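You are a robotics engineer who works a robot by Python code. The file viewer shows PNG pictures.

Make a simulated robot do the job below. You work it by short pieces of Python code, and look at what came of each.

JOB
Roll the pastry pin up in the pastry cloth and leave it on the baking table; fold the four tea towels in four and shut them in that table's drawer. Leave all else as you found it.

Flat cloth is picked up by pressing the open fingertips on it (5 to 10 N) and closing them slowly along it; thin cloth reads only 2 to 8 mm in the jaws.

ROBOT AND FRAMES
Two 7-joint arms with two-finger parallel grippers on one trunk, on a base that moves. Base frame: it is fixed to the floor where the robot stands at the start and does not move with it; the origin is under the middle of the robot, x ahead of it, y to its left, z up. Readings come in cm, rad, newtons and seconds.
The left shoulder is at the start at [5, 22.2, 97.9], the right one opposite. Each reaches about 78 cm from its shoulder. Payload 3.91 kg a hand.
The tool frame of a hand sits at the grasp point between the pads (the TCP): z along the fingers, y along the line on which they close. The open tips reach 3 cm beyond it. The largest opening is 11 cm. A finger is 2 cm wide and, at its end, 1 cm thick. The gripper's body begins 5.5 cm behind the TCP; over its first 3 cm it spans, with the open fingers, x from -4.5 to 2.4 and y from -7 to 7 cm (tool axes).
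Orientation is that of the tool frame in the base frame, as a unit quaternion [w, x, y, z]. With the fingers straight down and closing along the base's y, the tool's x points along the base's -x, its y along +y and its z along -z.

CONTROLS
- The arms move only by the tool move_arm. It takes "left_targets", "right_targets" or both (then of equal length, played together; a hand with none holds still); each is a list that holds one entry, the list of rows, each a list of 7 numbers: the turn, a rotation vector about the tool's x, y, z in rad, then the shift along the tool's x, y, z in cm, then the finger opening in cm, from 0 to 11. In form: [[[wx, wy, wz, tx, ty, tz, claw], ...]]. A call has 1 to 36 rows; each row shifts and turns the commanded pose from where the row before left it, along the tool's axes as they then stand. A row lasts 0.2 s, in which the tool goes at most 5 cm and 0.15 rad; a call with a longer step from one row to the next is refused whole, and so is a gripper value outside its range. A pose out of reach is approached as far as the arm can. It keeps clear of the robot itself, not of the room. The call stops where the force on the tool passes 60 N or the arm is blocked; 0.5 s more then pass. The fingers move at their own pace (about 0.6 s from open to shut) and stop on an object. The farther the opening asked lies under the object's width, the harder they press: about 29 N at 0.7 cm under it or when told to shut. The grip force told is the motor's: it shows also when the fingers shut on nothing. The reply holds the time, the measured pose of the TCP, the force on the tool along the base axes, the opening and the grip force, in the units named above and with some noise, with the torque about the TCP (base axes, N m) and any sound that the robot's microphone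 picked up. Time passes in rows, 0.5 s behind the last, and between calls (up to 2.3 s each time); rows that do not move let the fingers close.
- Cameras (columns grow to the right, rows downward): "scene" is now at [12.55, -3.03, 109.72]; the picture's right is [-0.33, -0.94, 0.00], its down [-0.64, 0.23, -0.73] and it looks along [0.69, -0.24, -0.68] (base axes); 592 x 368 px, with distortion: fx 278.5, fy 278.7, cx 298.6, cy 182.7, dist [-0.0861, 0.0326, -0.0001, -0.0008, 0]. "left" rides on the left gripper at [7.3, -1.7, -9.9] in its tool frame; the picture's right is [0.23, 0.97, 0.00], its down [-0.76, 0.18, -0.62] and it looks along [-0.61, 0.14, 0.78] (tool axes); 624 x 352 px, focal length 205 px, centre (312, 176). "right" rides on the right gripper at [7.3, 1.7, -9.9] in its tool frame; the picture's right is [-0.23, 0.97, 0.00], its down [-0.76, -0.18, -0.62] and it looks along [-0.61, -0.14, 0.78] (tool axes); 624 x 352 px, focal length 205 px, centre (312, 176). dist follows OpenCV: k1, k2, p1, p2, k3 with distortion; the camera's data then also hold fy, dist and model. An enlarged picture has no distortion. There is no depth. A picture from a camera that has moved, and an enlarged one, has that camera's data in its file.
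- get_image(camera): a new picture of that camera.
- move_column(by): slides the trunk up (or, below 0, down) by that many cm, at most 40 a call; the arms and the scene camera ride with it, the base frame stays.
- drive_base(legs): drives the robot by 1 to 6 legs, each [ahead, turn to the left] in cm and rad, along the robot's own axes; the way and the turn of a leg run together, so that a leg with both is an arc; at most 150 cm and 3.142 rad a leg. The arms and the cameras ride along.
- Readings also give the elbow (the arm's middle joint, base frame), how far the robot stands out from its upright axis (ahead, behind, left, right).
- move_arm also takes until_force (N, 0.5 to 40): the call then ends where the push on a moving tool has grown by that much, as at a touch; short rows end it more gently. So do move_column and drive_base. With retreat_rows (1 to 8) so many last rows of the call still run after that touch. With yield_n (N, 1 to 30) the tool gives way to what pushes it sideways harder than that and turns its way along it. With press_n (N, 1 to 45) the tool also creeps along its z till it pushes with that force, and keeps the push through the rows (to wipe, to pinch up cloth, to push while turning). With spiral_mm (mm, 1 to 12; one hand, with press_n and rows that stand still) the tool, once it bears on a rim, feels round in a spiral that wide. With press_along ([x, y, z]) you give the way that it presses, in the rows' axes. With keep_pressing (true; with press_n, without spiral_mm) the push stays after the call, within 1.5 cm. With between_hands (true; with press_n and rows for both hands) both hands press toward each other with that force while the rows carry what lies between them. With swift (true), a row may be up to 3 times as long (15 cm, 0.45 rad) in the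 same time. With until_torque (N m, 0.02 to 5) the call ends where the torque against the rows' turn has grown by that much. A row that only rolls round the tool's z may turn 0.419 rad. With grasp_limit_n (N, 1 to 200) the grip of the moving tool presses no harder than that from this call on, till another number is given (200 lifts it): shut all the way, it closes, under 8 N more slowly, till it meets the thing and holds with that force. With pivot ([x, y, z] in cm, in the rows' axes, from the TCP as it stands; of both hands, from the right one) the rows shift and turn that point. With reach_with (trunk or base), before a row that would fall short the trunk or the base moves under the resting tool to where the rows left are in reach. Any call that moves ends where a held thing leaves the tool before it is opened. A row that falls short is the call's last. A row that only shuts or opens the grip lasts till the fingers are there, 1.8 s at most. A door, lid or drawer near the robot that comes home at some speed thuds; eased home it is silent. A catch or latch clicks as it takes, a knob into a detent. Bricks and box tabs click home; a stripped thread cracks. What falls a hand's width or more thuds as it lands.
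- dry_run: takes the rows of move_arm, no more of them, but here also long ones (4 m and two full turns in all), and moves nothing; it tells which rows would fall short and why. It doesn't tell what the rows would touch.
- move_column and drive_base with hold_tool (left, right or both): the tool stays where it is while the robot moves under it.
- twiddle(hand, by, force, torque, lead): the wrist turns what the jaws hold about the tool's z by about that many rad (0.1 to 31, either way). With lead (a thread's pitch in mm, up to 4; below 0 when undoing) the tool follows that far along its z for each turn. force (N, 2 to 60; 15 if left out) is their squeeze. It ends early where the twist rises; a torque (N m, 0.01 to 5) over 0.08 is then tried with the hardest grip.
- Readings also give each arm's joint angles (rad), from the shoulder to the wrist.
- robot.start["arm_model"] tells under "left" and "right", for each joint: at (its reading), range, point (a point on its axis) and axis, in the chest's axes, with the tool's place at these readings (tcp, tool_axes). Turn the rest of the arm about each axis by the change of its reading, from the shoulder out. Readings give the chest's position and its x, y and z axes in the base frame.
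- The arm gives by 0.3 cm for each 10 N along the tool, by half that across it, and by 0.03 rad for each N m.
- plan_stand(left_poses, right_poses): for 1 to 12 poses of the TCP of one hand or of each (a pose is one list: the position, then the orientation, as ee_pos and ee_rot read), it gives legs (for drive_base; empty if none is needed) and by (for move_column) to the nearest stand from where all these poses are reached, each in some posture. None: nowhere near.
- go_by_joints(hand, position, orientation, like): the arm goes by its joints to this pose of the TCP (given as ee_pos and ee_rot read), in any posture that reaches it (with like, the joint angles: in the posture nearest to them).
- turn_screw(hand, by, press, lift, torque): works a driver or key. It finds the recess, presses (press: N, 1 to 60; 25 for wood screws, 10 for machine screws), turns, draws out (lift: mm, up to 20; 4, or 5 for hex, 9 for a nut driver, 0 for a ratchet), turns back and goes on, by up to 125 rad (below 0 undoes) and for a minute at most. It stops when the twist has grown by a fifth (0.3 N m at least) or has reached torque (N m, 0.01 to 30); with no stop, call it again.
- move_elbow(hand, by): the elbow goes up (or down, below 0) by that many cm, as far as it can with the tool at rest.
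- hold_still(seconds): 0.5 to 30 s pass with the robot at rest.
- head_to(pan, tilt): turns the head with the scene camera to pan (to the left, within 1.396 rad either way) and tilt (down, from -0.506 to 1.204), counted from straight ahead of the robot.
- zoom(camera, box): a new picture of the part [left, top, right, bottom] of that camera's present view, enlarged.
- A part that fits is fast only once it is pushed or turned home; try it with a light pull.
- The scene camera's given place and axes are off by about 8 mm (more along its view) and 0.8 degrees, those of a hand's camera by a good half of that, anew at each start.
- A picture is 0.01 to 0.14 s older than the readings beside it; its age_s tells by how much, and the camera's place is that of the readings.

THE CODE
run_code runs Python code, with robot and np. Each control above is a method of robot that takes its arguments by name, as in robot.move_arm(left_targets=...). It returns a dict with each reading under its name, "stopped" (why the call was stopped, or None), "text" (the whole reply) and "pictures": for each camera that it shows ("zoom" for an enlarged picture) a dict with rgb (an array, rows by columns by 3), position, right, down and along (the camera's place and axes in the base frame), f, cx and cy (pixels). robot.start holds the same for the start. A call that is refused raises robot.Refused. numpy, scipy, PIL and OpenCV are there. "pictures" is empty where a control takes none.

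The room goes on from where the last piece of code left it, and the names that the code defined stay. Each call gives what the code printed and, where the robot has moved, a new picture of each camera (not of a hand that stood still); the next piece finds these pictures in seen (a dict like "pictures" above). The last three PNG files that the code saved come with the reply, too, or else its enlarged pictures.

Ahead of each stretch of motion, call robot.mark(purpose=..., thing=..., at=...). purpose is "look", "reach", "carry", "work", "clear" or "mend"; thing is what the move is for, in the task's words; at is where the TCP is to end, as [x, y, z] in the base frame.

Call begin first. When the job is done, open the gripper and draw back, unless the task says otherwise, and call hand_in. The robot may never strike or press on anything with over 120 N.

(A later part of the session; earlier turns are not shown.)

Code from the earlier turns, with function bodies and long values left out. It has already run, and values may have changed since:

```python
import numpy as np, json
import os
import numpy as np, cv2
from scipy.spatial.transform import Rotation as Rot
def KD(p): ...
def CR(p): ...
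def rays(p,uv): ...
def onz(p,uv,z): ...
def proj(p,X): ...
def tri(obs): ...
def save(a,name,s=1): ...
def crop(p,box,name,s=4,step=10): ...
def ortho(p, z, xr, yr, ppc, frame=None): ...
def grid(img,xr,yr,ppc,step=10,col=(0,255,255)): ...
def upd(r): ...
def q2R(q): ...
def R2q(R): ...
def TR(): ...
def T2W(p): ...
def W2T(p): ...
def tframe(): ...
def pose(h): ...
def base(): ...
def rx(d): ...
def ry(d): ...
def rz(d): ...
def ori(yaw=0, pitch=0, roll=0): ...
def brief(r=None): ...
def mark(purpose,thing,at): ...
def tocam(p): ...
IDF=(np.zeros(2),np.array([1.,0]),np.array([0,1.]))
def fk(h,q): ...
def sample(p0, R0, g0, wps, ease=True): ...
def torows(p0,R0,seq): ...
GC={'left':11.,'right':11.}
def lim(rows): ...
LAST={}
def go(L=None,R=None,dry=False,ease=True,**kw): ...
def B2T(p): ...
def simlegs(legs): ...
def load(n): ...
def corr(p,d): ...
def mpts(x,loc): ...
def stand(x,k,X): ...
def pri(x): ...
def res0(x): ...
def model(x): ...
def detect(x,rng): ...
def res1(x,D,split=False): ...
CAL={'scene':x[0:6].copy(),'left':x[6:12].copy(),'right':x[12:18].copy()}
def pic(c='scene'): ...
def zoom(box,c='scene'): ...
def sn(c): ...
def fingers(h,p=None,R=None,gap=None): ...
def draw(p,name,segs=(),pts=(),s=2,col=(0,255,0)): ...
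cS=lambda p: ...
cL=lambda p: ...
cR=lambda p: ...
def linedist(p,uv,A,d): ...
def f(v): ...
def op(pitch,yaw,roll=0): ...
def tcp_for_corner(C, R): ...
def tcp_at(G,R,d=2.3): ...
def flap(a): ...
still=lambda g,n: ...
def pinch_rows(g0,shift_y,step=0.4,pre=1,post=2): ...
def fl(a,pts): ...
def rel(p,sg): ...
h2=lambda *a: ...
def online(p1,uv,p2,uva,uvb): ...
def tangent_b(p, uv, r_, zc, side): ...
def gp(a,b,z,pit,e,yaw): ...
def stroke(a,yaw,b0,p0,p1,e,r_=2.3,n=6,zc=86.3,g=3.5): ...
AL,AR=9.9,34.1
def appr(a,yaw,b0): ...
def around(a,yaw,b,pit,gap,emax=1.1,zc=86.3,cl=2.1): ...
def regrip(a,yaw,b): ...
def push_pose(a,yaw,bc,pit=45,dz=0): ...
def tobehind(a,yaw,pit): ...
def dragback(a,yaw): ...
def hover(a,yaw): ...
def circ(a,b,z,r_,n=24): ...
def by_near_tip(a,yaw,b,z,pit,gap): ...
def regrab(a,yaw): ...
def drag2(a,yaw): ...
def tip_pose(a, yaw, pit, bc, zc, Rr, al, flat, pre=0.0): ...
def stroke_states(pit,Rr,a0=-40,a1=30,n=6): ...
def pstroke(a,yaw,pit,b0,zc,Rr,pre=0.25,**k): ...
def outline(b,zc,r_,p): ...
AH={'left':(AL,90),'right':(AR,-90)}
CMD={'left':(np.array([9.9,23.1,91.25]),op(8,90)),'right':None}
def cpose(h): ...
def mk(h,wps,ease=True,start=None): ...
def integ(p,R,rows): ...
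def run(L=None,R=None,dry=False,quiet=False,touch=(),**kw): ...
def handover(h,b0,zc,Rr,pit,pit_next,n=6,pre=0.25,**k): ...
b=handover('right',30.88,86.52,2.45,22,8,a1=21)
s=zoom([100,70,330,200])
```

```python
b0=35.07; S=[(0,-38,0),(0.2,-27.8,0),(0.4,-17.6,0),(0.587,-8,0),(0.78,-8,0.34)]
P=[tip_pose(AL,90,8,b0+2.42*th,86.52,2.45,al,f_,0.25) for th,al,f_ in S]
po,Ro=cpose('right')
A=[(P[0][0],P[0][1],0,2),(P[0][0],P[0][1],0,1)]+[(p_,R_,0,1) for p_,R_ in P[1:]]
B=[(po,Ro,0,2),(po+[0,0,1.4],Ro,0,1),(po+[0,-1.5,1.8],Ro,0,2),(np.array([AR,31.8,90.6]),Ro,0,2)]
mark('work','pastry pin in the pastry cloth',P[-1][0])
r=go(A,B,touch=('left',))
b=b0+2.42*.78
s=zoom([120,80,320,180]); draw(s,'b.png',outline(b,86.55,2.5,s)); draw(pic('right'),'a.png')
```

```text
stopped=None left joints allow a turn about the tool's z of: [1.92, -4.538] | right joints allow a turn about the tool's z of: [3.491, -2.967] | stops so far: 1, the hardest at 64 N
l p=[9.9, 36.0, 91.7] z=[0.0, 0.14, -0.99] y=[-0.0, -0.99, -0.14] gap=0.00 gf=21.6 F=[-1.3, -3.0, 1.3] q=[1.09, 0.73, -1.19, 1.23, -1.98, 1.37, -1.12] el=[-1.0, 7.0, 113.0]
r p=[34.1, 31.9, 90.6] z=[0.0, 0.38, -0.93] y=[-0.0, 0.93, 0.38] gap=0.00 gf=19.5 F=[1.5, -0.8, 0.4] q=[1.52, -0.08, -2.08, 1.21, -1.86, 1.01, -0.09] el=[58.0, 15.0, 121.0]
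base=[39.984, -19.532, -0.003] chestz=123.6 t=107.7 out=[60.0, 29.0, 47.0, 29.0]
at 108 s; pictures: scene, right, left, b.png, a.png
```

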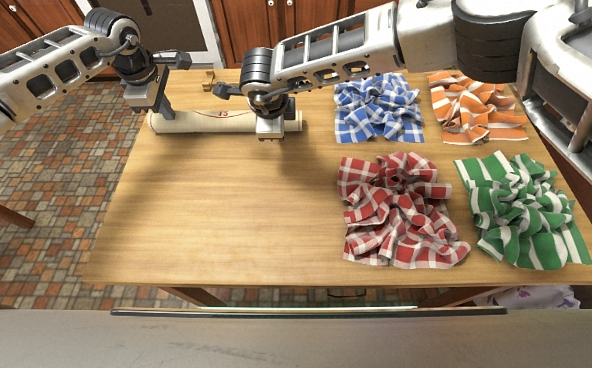

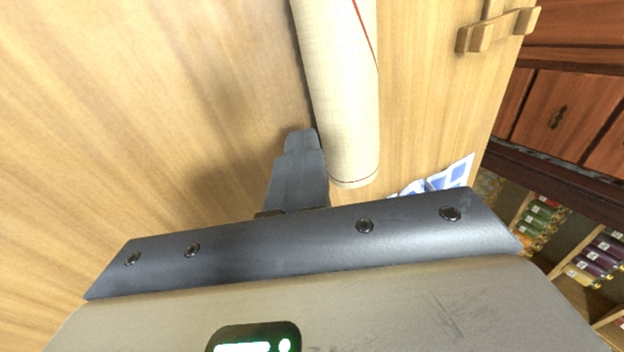

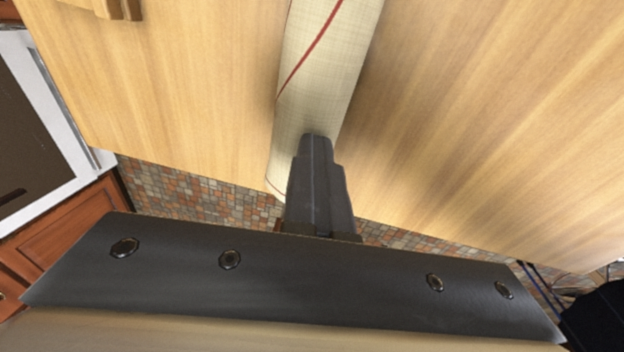

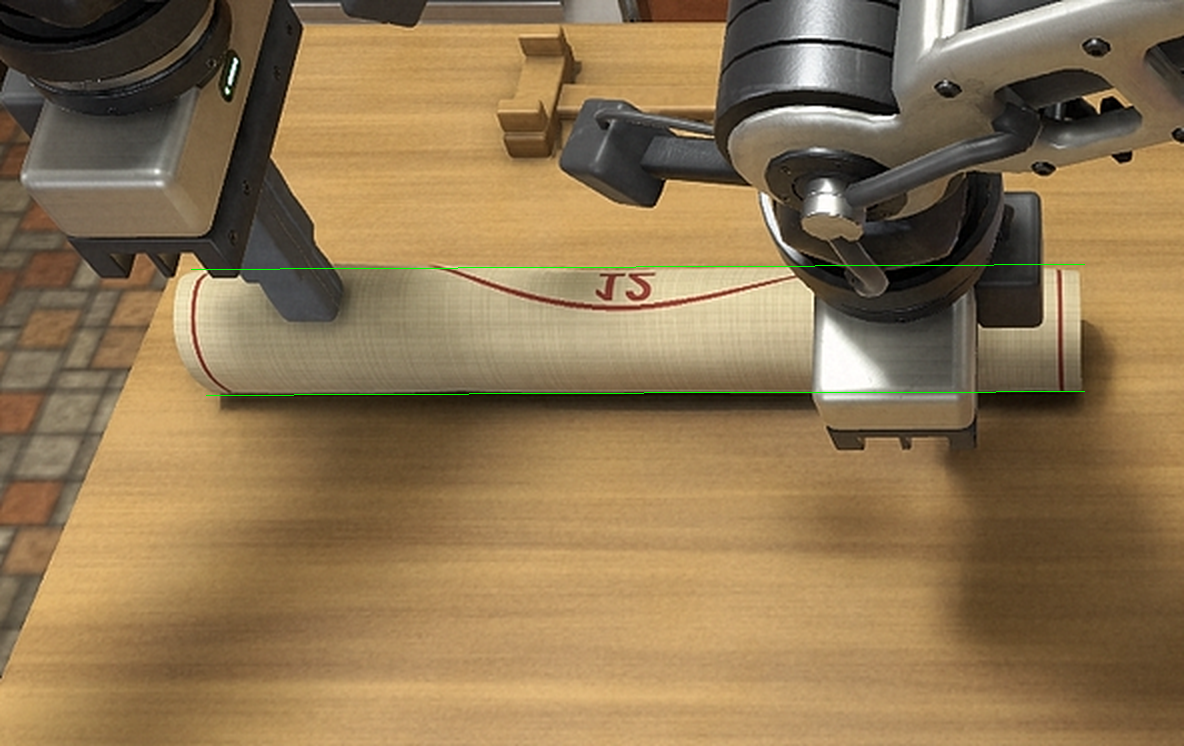

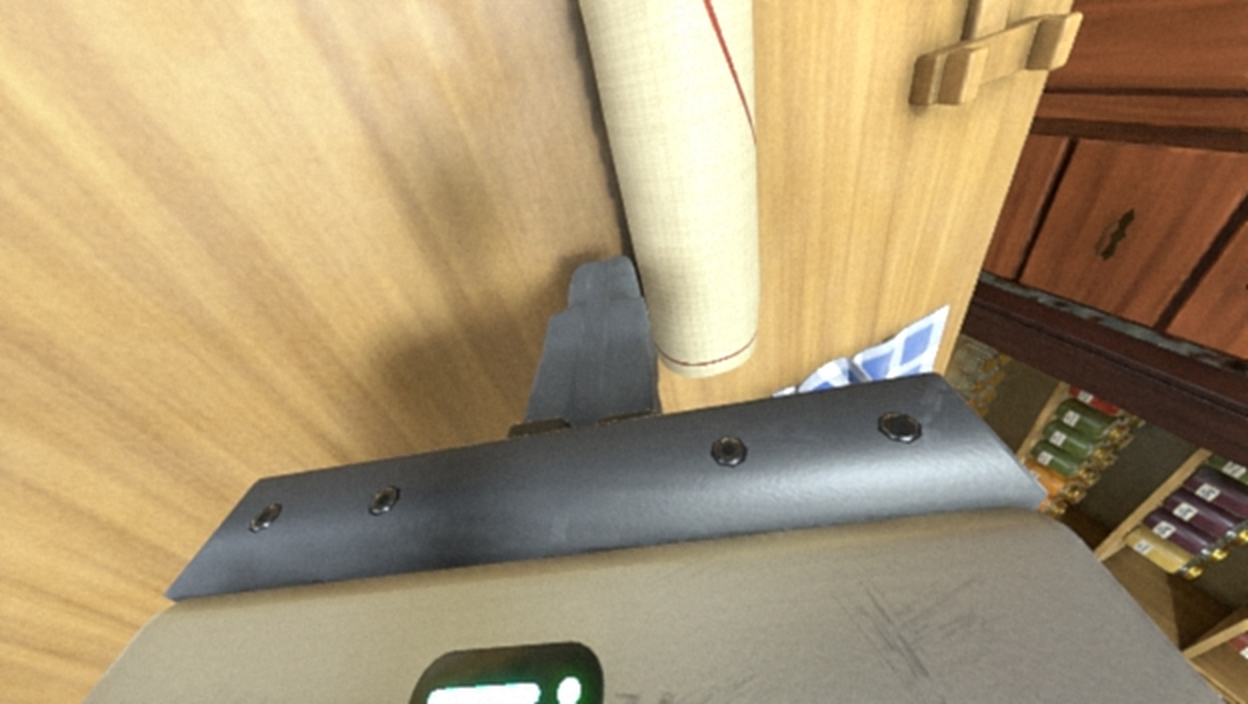

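```python
po,Ro=cpose('left')
mark('clear','pastry pin in the pastry cloth',po+[0,-1,4])
r=go([(po+[0,0,0.7],Ro,0,2),(po+[0,-1,4],Ro,0,3)])
s=zoom([120,80,320,180]); draw(s,'b.png',outline(b,86.55,2.5,s)); draw(pic('right'),'a.png')
```

```text
stopped=None left joints allow a turn about the tool's z of: [1.92, -4.538] | stops so far: 1, the hardest at 64 N
l p=[9.9, 34.9, 95.6] z=[0.0, 0.14, -0.99] y=[-0.0, -0.99, -0.14] gap=0.00 gf=21.2 F=[-1.2, -1.0, 0.9] q=[1.13, 0.79, -1.17, 1.35, -1.95, 1.46, -1.07] el=[-2.0, 6.0, 115.0]
r p=[34.1, 31.9, 90.6] z=[0.0, 0.38, -0.93] y=[-0.0, 0.93, 0.38] gap=0.00 gf=20.2 F=[1.5, -0.8, 0.5] q=[1.52, -0.08, -2.08, 1.21, -1.86, 1.02, -0.09] el=[58.0, 15.0, 121.0]
base=[39.984, -19.532, -0.003] chestz=123.6 t=109.1 out=[59.0, 29.0, 49.0, 29.0]
at 109 s; pictures: scene, left, b.png, a.png
```

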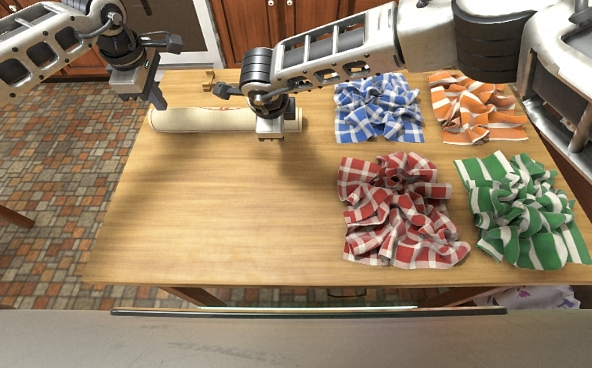

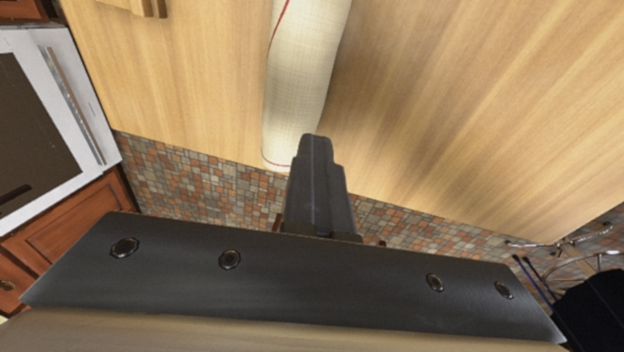

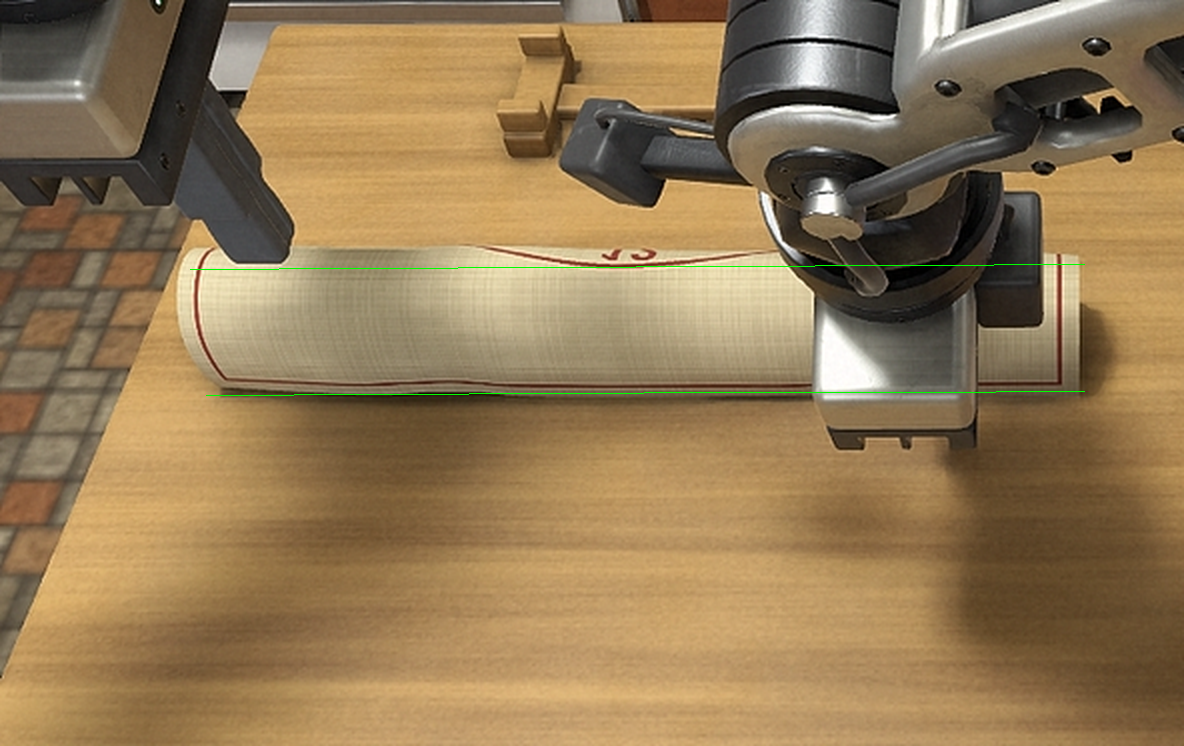

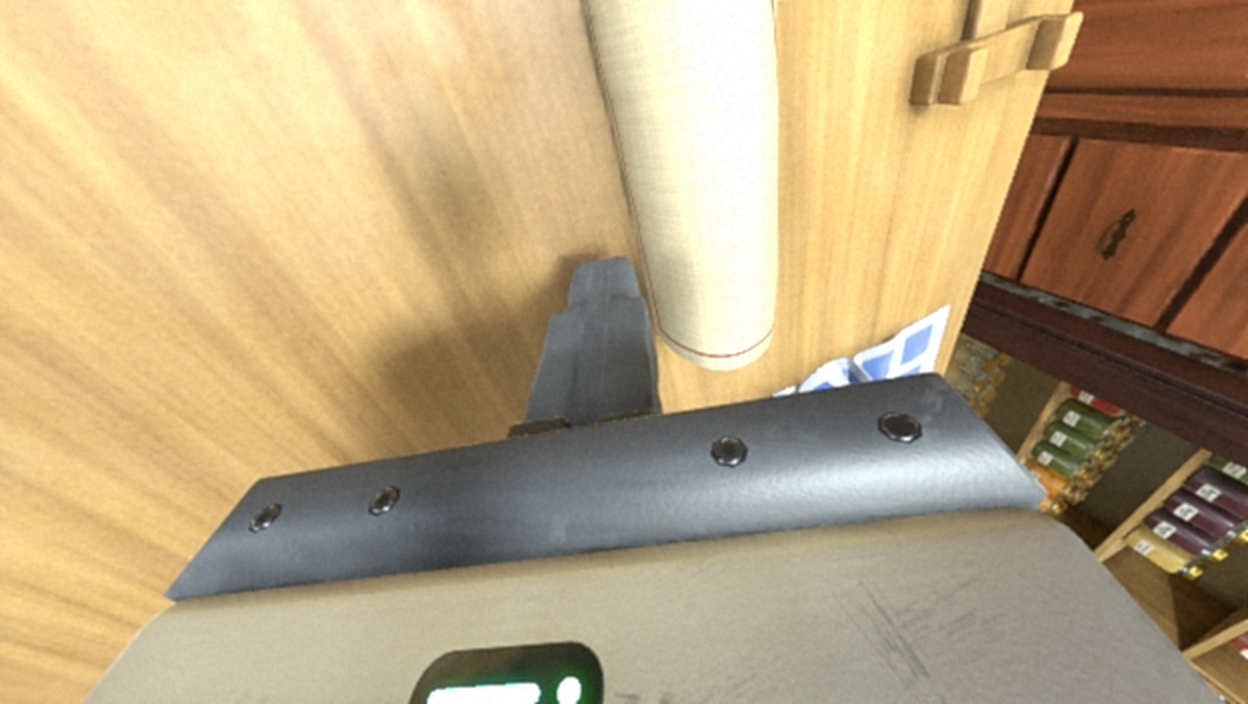

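```python
Zr=zoom([325,145,485,275]); draw(Zr,'a.png')
Zg=zoom([445,140,592,275]); draw(Zg,'b.png')
S8=pic(); xr=(40,105);yr=(-5,65)
save(grid(ortho(S8,84.3,xr,yr,14,IDF),xr,yr,14,5),'c.png')
```

```text
at 109 s; pictures: a.png, b.png, c.png
```

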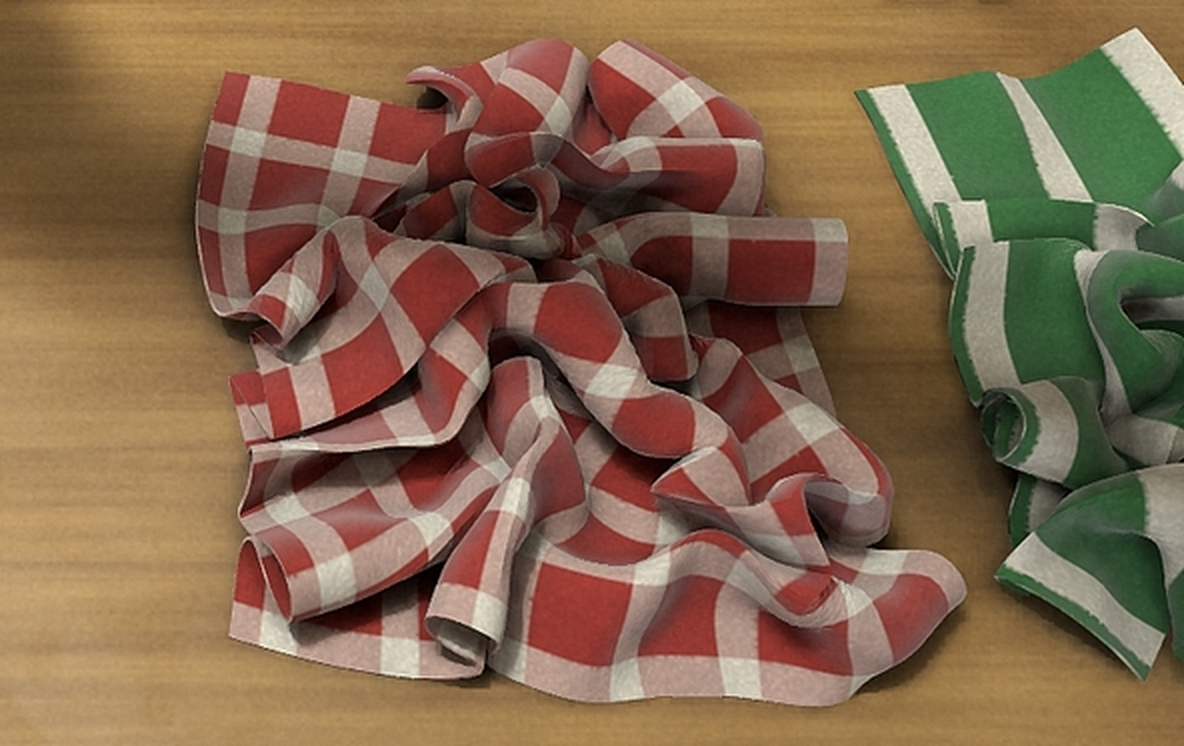

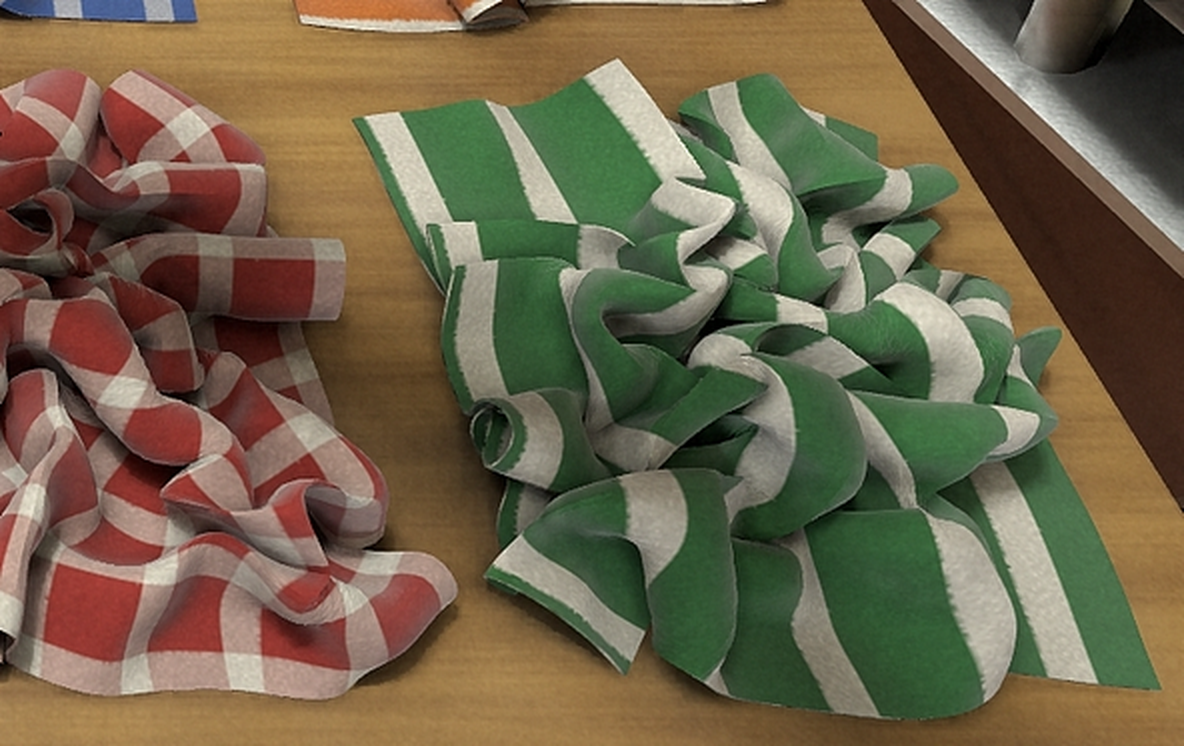

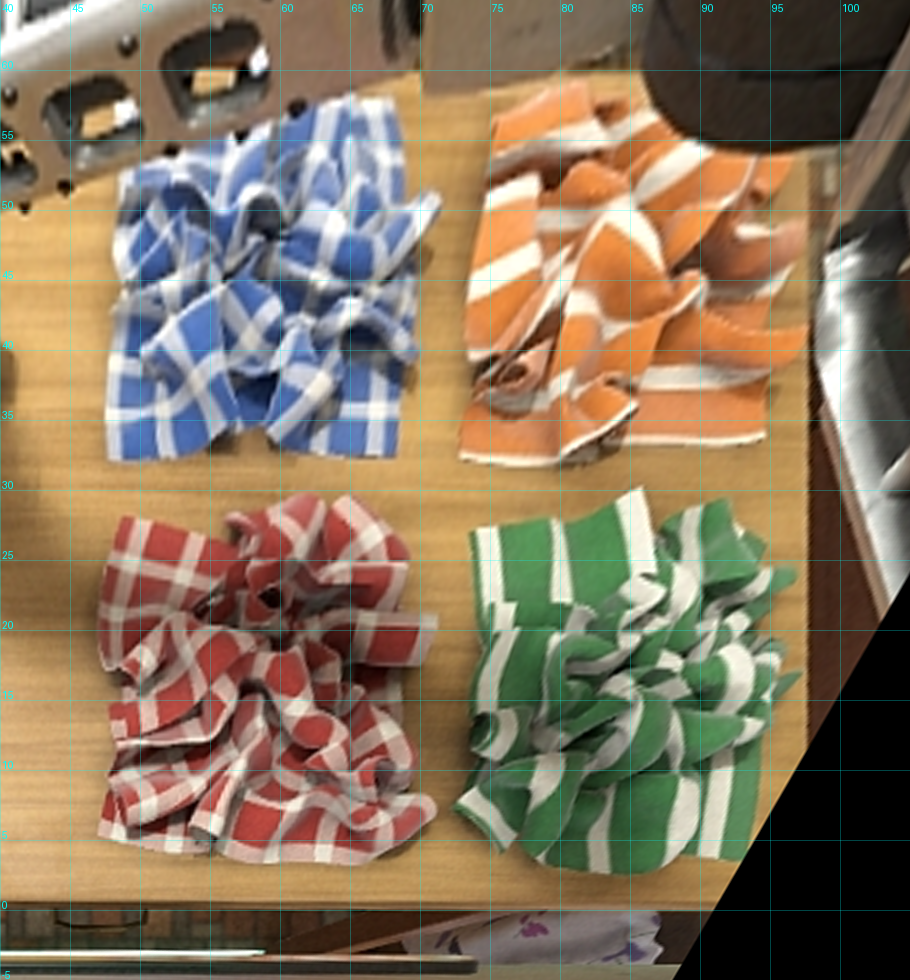

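```python
fs=sorted(f for f in os.listdir('pics') if f.endswith('right.json'))
for f in fs:
    j=json.load(open('pics/'+f)); p=tocam(j); print(f,p['position'].round(0),proj(p,[48,6,84]).round(0),proj(p,[49,28,84]).round(0))
```

```text
000_right.json [-22.  18.  98.] [227. 347.] [311. 352.]
001_right.json [-22.  18.  98.] [227. 347.] [311. 352.]
005_right.json [-22.  18.  98.] [227. 347.] [311. 352.]
009_right.json [-22.  18.  98.] [227. 347.] [311. 352.]
013_right.json [-22.  18. 118.] [246. 271.] [311. 277.]
015_right.json [-22.  18. 118.] [246. 271.] [311. 277.]
020_right.json [-44.   4. 110.] [582. 194.] [728. 147.]
023_right.json [-44.   4. 110.] [582. 194.] [728. 147.]
027_right.json [ 59. -14. 110.] [408.  99.] [394. 183.]
029_right.json [ 59. -14. 110.] [408.  99.] [394. 183.]
043_right.json [ 58. -14. 110.] [408.  99.] [393. 183.]
045_right.json [ 61.   8. 110.] [ 493. -235.] [412.  99.]
048_right.json [ 61.   8. 110.] [ 493. -235.] [412.  99.]
053_right.json [ 61.   8. 110.] [ 493. -234.] [413.  99.]
057_right.json [ 61.   8. 110.] [ 493. -234.] [412.  99.]
061_right.json [ 61.   8. 115.] [ 449. -203.] [400.  80.]
063_right.json [ 61.   8. 115.] [ 449. -203.] [400.  80.]
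066_right.json [35. -3. 95.] [171. 166.] [267. 257.]
068_right.json [35. -3. 95.] [171. 166.] [267. 257.]
070_right.json [35. -3. 95.] [170. 166.] [267. 257.]
075_right.json [34. -3. 95.] [153. 168.] [258. 258.]
078_right.json [ 34.  10. 106.] [165.  57.] [243. 230.]
080_right.json [ 34.  10. 106.] [165.  57.] [243. 230.]
084_right.json [ 34.  22. 104.] [175.  38.] [210. 243.]
086_right.json [ 34.  22. 104.] [175.  38.] [210. 243.]
089_right.json [ 35.  20. 108.] [173. -14.] [237. 192.]
091_right.json [ 35.  20. 108.] [173. -14.] [237. 192.]
094_right.json [ 35.  20. 108.] [173. -14.] [237. 192.]
099_right.json [ 35.  20. 108.] [173. -14.] [237. 192.]
102_right.json [27. 19. 98.] [228. 273.] [408. 226.]
104_right.json [27. 19. 98.] [228. 273.] [408. 226.]
108_right.json [27. 28. 96.] [261. 209.] [420. 267.]
110_right.json [27. 28. 96.] [261. 209.] [420. 267.]
112_right.json [27. 28. 96.] [261. 209.] [420. 267.]
115_right.json [27. 30. 96.] [248. 208.] [395. 258.]
117_right.json [27. 30. 96.] [248. 208.] [395. 258.]
119_right.json [27. 30. 96.] [248. 208.] [395. 258.]
121_right.json [27. 30. 96.] [248. 208.] [395. 258.]
124_right.json [27. 19. 96.] [169. 381.] [357. 234.]
126_right.json [27. 19. 96.] [169. 381.] [357. 234.]
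129_right.json [27. 19. 96.] [169. 381.] [357. 234.]
131_right.json [27. 19. 96.] [169. 381.] [357. 234.]
134_right.json [ 27.  28. 102.] [178. 255.] [334. 225.]
136_right.json [ 27.  28. 102.] [178. 255.] [334. 225.]
143_right.json [ 27.  21. 101.] [176. 298.] [346. 219.]
149_right.json [27. 21. 98.] [180. 315.] [360. 229.]
153_right.json [27. 21. 95.] [312. 220.] [544. 331.]
155_right.json [27. 21. 95.] [312. 220.] [544. 331.]
158_right.json [27. 21. 95.] [312. 220.] [544. 331.]
160_right.json [ 27.   9. 101.] [306. 232.] [474. 193.]
162_right.json [ 27.   9. 101.] [306. 232.] [474. 193.]
166_right.json [ 27.  19. 102.] [237. 246.] [399. 208.]
168_right.json [ 27.  19. 102.] [237. 246.] [399. 208.]
171_right.json [ 27.  18. 102.] [237. 240.] [394. 200.]
174_right.json [ 27.  28. 102.] [166. 269.] [329. 226.]
177_right.json [ 27.  25. 103.] [149. 296.] [317. 221.]
178_right.json [ 27.  25. 103.] [149. 296.] [317. 221.]
182_right.json [ 27.  34. 101.] [ 64. 346.] [261. 256.]
185_right.json [ 27.  30. 100.] [ 98. 338.] [292. 249.]
186_right.json [ 27.  30. 100.] [ 98. 338.] [292. 249.]
189_right.json [ 27.  30. 100.] [ 98. 338.] [292. 249.]
190_right.json [ 27.  30. 100.] [ 98. 338.] [292. 249.]
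at 109 s; pictures: none, as the robot has not moved
```

```python
ld=lambda n:corr(tocam(load(n)),CAL[n.split('_')[1] if not n.endswith('zoom') else 'scene'])
A1=ld('080_right');A2=ld('070_right')
crop(A1,[40,20,260,260],'a.png',5); crop(A2,[20,130,240,270],'b.png',5)
Zn=zoom([335,220,405,272]); draw(Zn,'c.png')
```

```text
at 109 s; pictures: a.png, b.png, c.png
```

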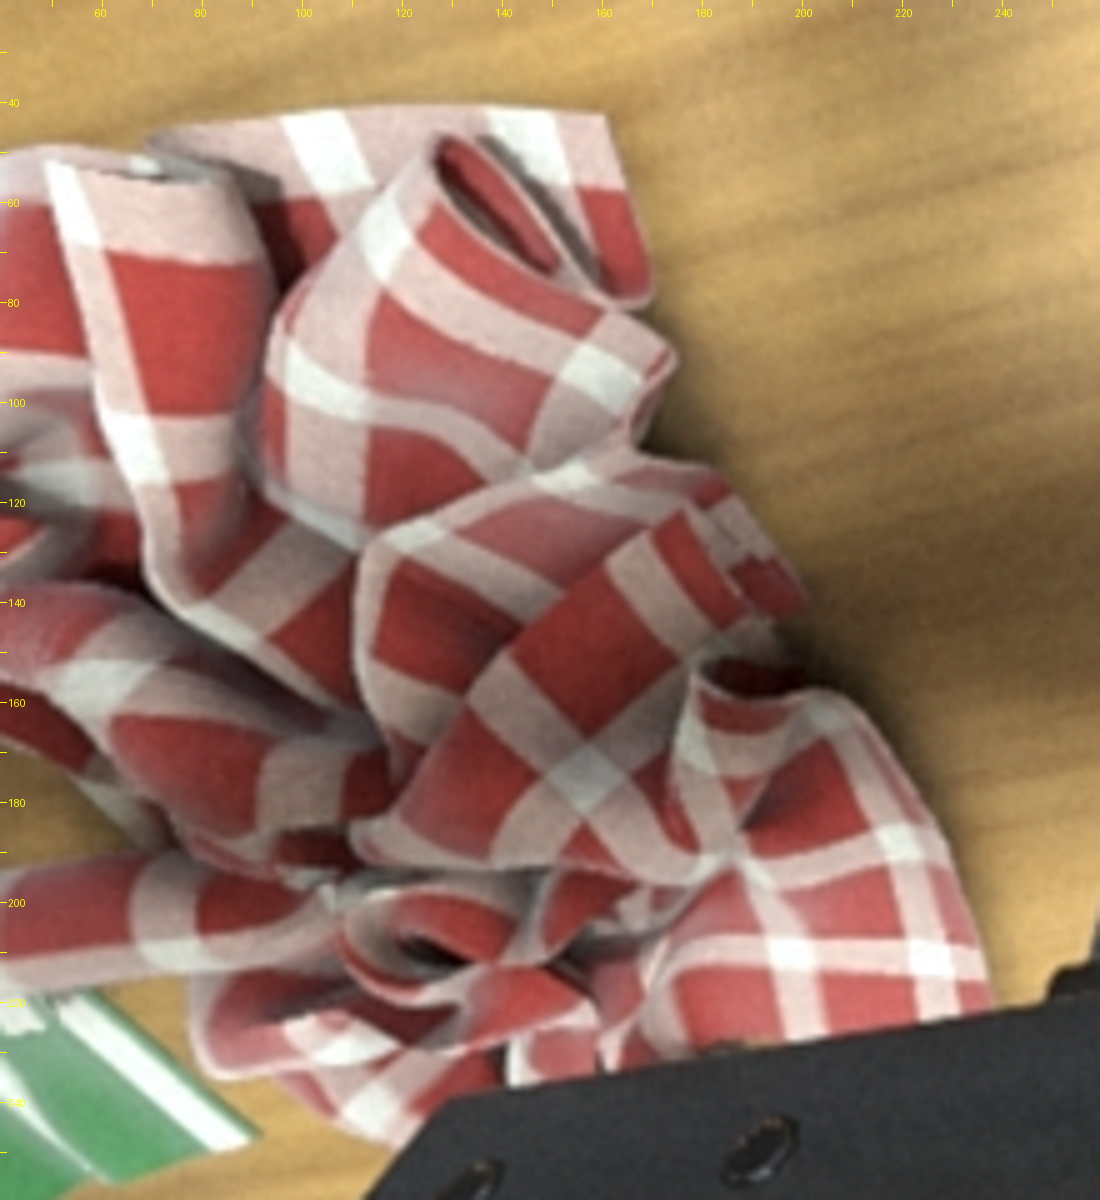

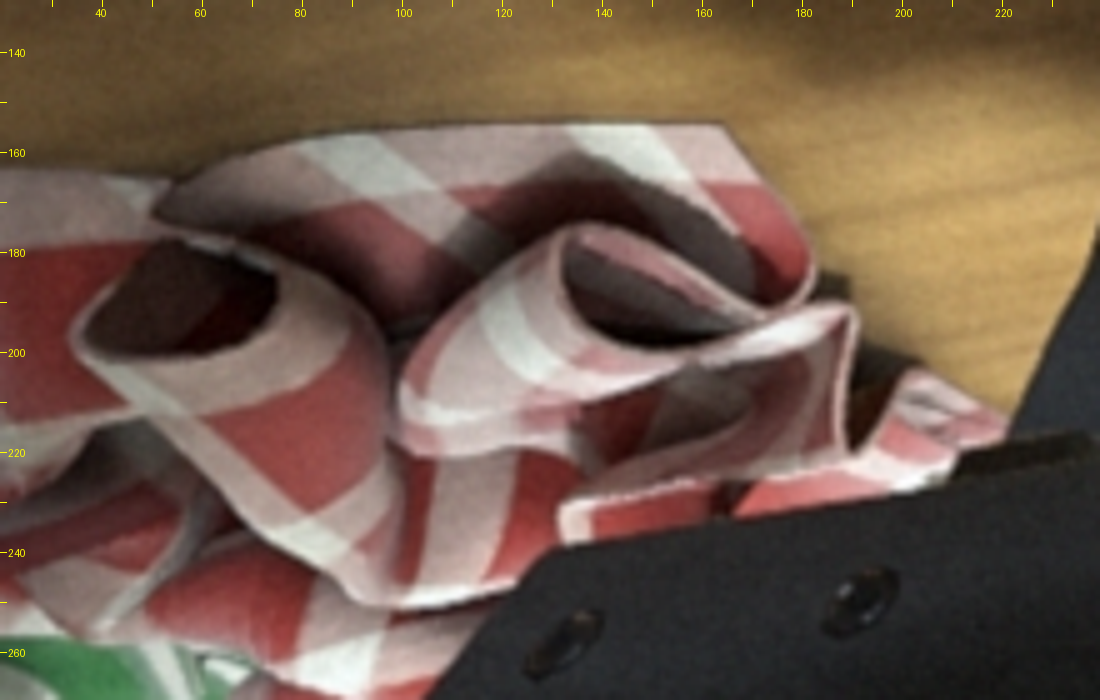

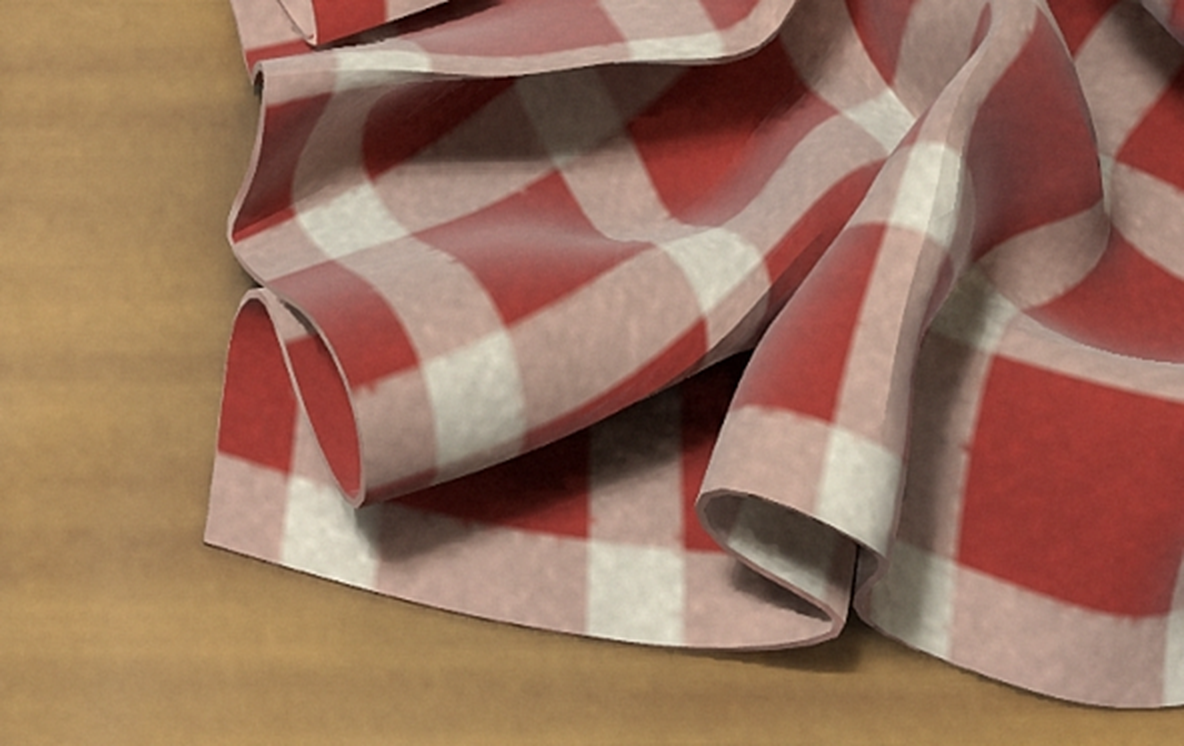

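```python
A3=ld('094_right')
print('FL',tri([(Zr,h2(225,72)),(A3,h2(459,381))]))
print('NL',tri([(Zn,h2(205,543)),(A1,[160.8,42.8]),(A2,[164.5,154.8])]))
print('loop',tri([(Zn,h2(358,503)),(A1,[128,47.5]),(A2,[134,175])]))
Zf=zoom([330,148,390,200]); draw(Zf,'c.png')
print(onz(Zr,np.array([[225,72],[345,93],[440,113],[200,170],[197,230],[215,315]])/2,84.2).round(1))
crop(A3,[130,110,250,220],'a.png',8)
```

```text
FL (array([48.63142982, 27.58738267, 84.91586759]), [0.01, 0.01])
NL (array([47.02397628,  5.34084517, 83.97193381]), [0.08, 0.07, 0.04])
loop (array([48.81095905,  5.36242548, 85.58393789]), [0.08, 0.16, 0.14])
[[48.8 28.1 84.2]
 [53.4 27.1 84.2]
 [57.1 26.1 84.2]
 [47.4 23.4 84.2]
 [47.1 20.7 84.2]
 [47.5 17.1 84.2]]
at 109 s; pictures: c.png, a.png
```

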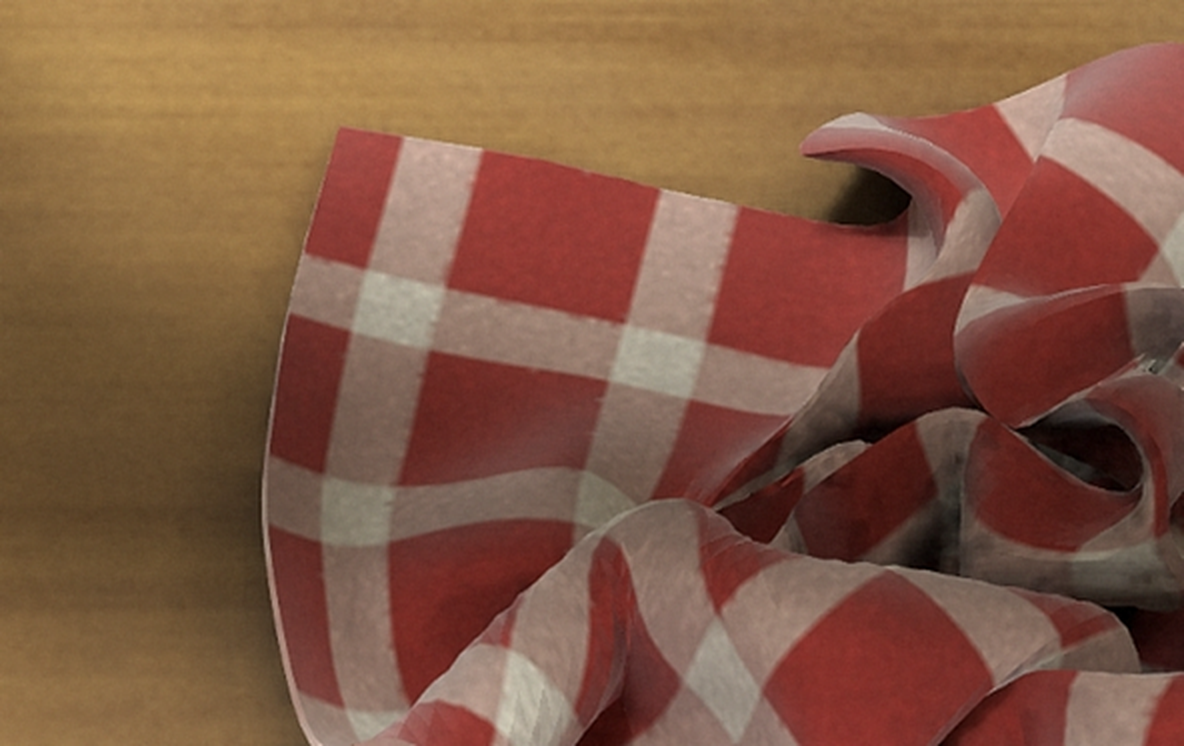

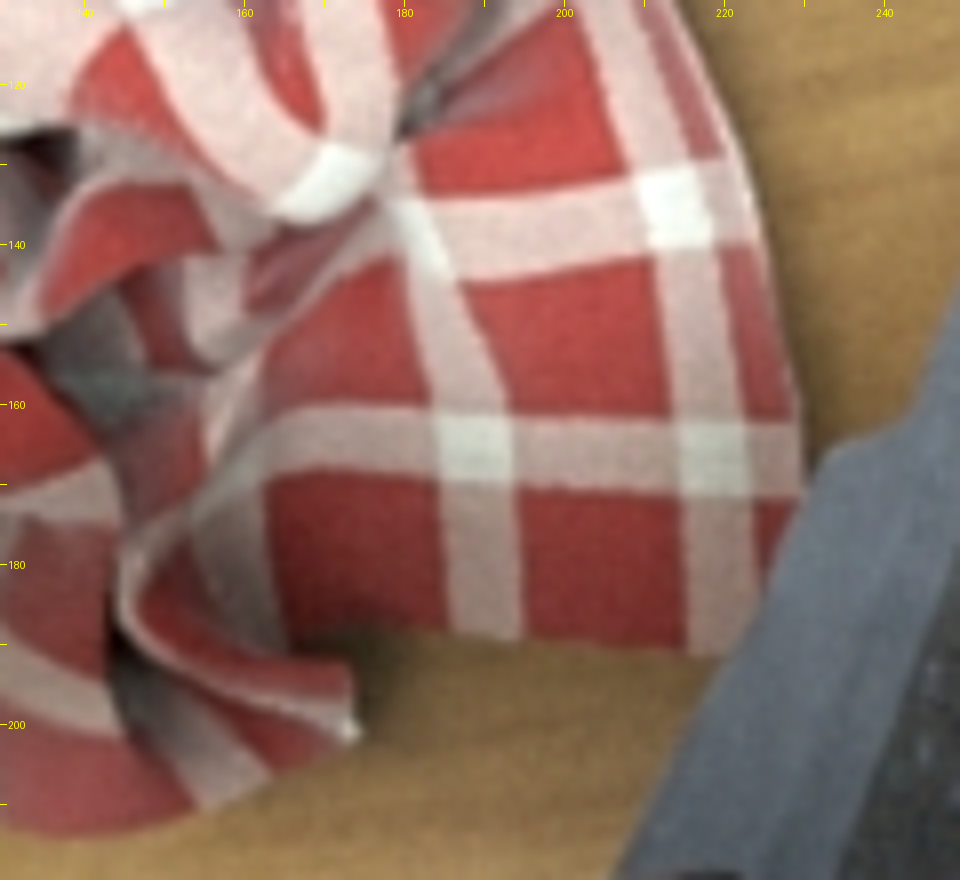

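```python
ZT=84.1   # fingertips on one layer
def corner_pose(C,d,yaw,s=3.2,hover=0.3,R=None):
    d=np.array([d[0],d[1],0.]); d/=np.linalg.norm(d); R=ori(yaw) if R is None else R
    return tcp_for_corner(np.array([C[0],C[1],ZT+hover])+s*d,R),R
PL,RLg=corner_pose([48.6,27.6],[0.527,-0.85],-58)
print(PL,RLg[:,1])
WL=[(np.array([30,31,98.5]),ori(20,4),1.5,10),(PL+[-2,0.6,6],ori(-50),3.2,9),(PL,RLg,3.2,5)]
WR=[(np.array([42,20,97]),op(15,-100),1,7),(np.array([60,3,99]),ori(-130),3.2,12),(None,None,3.2,5)]
go(WL,WR,dry=True)
```

```text
[50.28620694 24.88031139 87.4       ] [-0.52991926  0.8480481   0.        ]
[(24, 2.66, 0.166), (24, 2.75, 0.065)]
right hand would fall short: row 15, 16, 17, 18, 19, 20, 21, 22, 23, 24 (row 15: joint 4 at its end (1 is at the shoulder); short by 1.3 cm and 0.035 rad; the last pose is in reach with the trunk moved by -20.0 cm; with reach_with the robot looks for a place from which the rows are in reach)
at 109 s; pictures: scene
```

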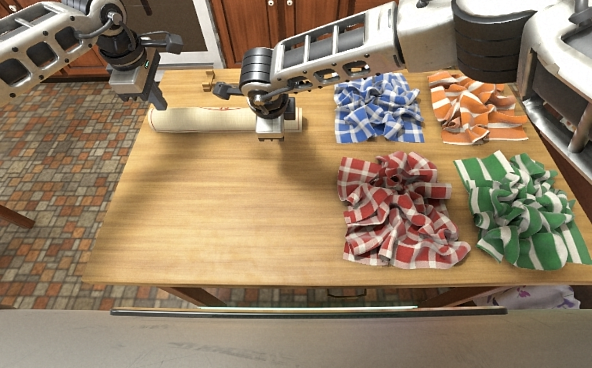

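```python
WL=[(np.array([30,31,98.5]),ori(20,4),1.5,11),(PL+[-2,0.6,6],ori(-50),3.2,10),(PL,RLg,3.2,5)]
WR=[(np.array([44,21,98]),op(15,-100),1,8),(np.array([66,9,96.5]),ori(-125),3.2,12),(None,None,3.2,6)]
r=go(WL,WR,dry=True)
if 'every row' in r['text']:
    mark('reach','red tea towel',PL)
    r=go(WL,WR)
    draw(pic('left'),'a.png',fingers('left')); draw(zoom([310,130,440,230]),'b.png',fingers('left'))
```

```text
[(26, 2.37, 0.149), (26, 2.79, 0.057)]
every row is in reach
stopped=None left joints allow a turn about the tool's z of: [0.0, -6.283] | right joints allow a turn about the tool's z of: [2.793, -3.142] | stops so far: 1, the hardest at 64 N
l p=[50.3, 25.0, 87.4] z=[-0.0, -0.0, -1.0] y=[-0.54, 0.84, -0.0] gap=3.19 gf=0.1 F=[-1.6, -0.5, 1.9] q=[1.18, -0.19, -1.61, 0.94, -1.9, 1.38, -2.98] el=[25.0, 12.0, 113.0]
r p=[66.0, 9.0, 96.5] z=[0.0, 0.0, -1.0] y=[0.58, 0.82, 0.0] gap=3.19 gf=0.0 F=[-1.5, -0.5, 0.2] q=[1.8, 1.27, -2.18, 2.4, -1.82, 1.26, 0.19] el=[90.0, -4.0, 125.0]
base=[39.984, -19.532, -0.003] chestz=123.6 t=114.7 out=[50.0, 29.0, 29.0, 57.0]
at 115 s; pictures: scene, right, left, a.png, b.png
```

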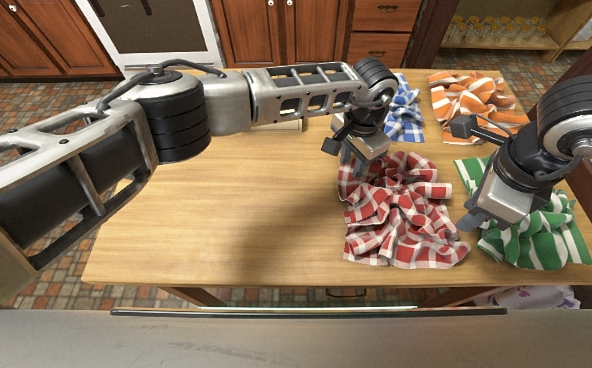

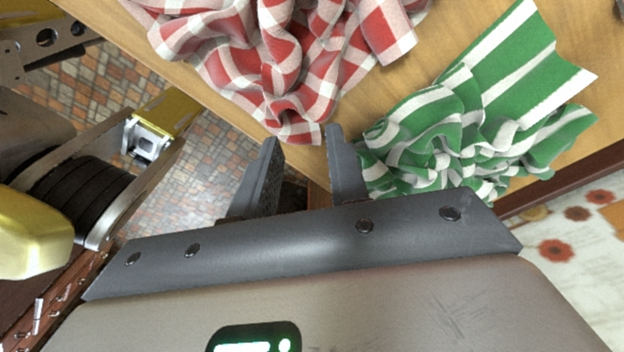

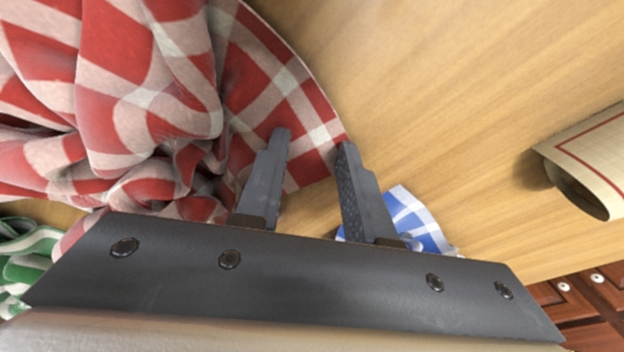

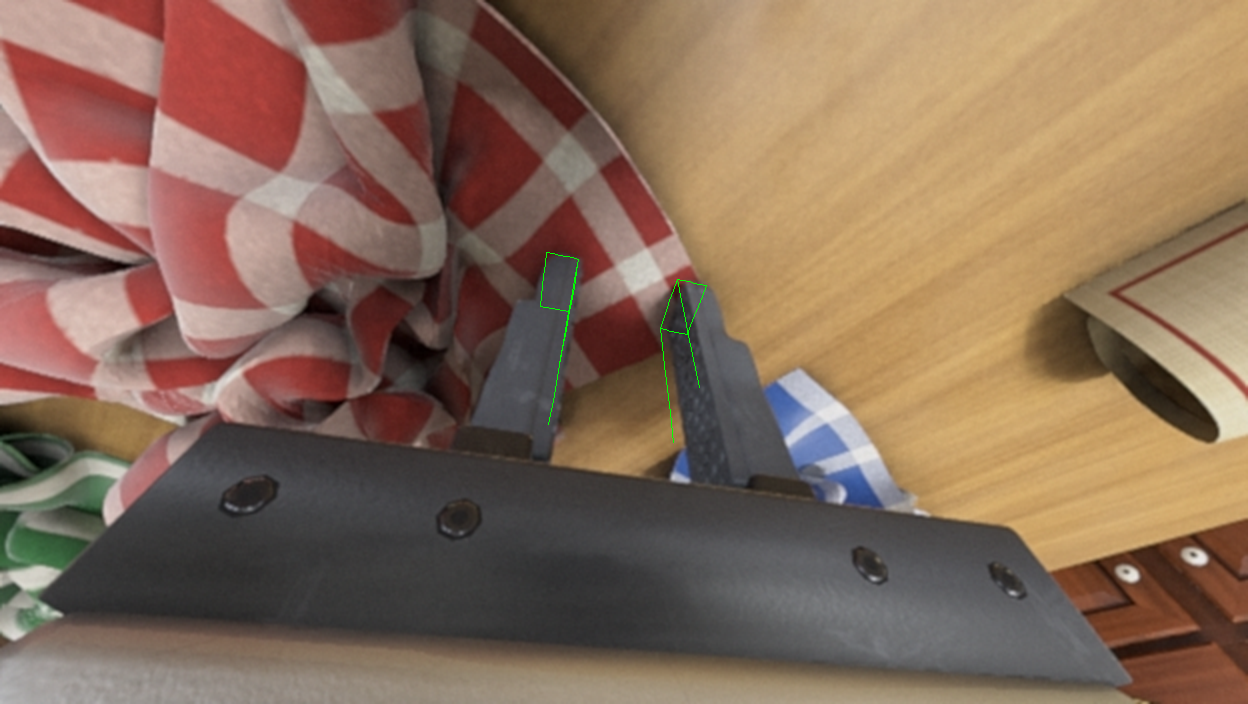

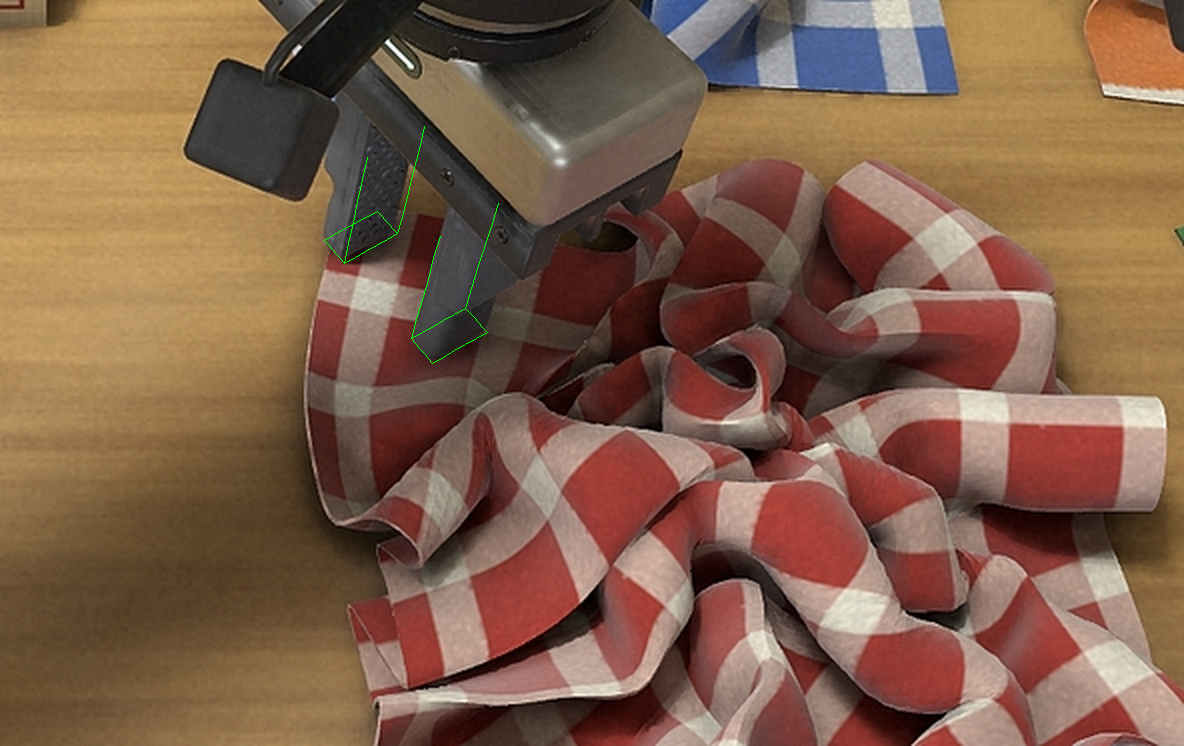

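```python
mark('work','red tea towel',PL-[0,0,.3])
r=run(pinch_rows(3.2,0,pre=3),None,press_n=7)
draw(zoom([230,60,430,230],'left'),'a.png'); draw(zoom([310,130,440,230]),'b.png')
```

```text
stopped=None left joints allow a turn about the tool's z of: [0.0, -6.283] | stops so far: 1, the hardest at 64 N
l p=[50.4, 25.0, 87.2] z=[-0.0, 0.01, -1.0] y=[-0.53, 0.85, 0.01] gap=0.22 gf=28.7 F=[-2.4, -0.3, 6.7] q=[1.18, -0.2, -1.62, 0.93, -1.91, 1.37, -2.98] el=[25.0, 12.0, 112.0]
r p=[66.0, 9.0, 96.5] z=[0.0, 0.0, -1.0] y=[0.58, 0.82, 0.0] gap=3.19 gf=0.0 F=[-1.2, -0.2, 0.1] q=[1.8, 1.27, -2.18, 2.4, -1.82, 1.26, 0.19] el=[90.0, -4.0, 125.0]
base=[39.984, -19.532, -0.003] chestz=123.6 t=119.1 out=[50.0, 29.0, 29.0, 57.0]
at 119 s; pictures: scene, left, a.png, b.png
```

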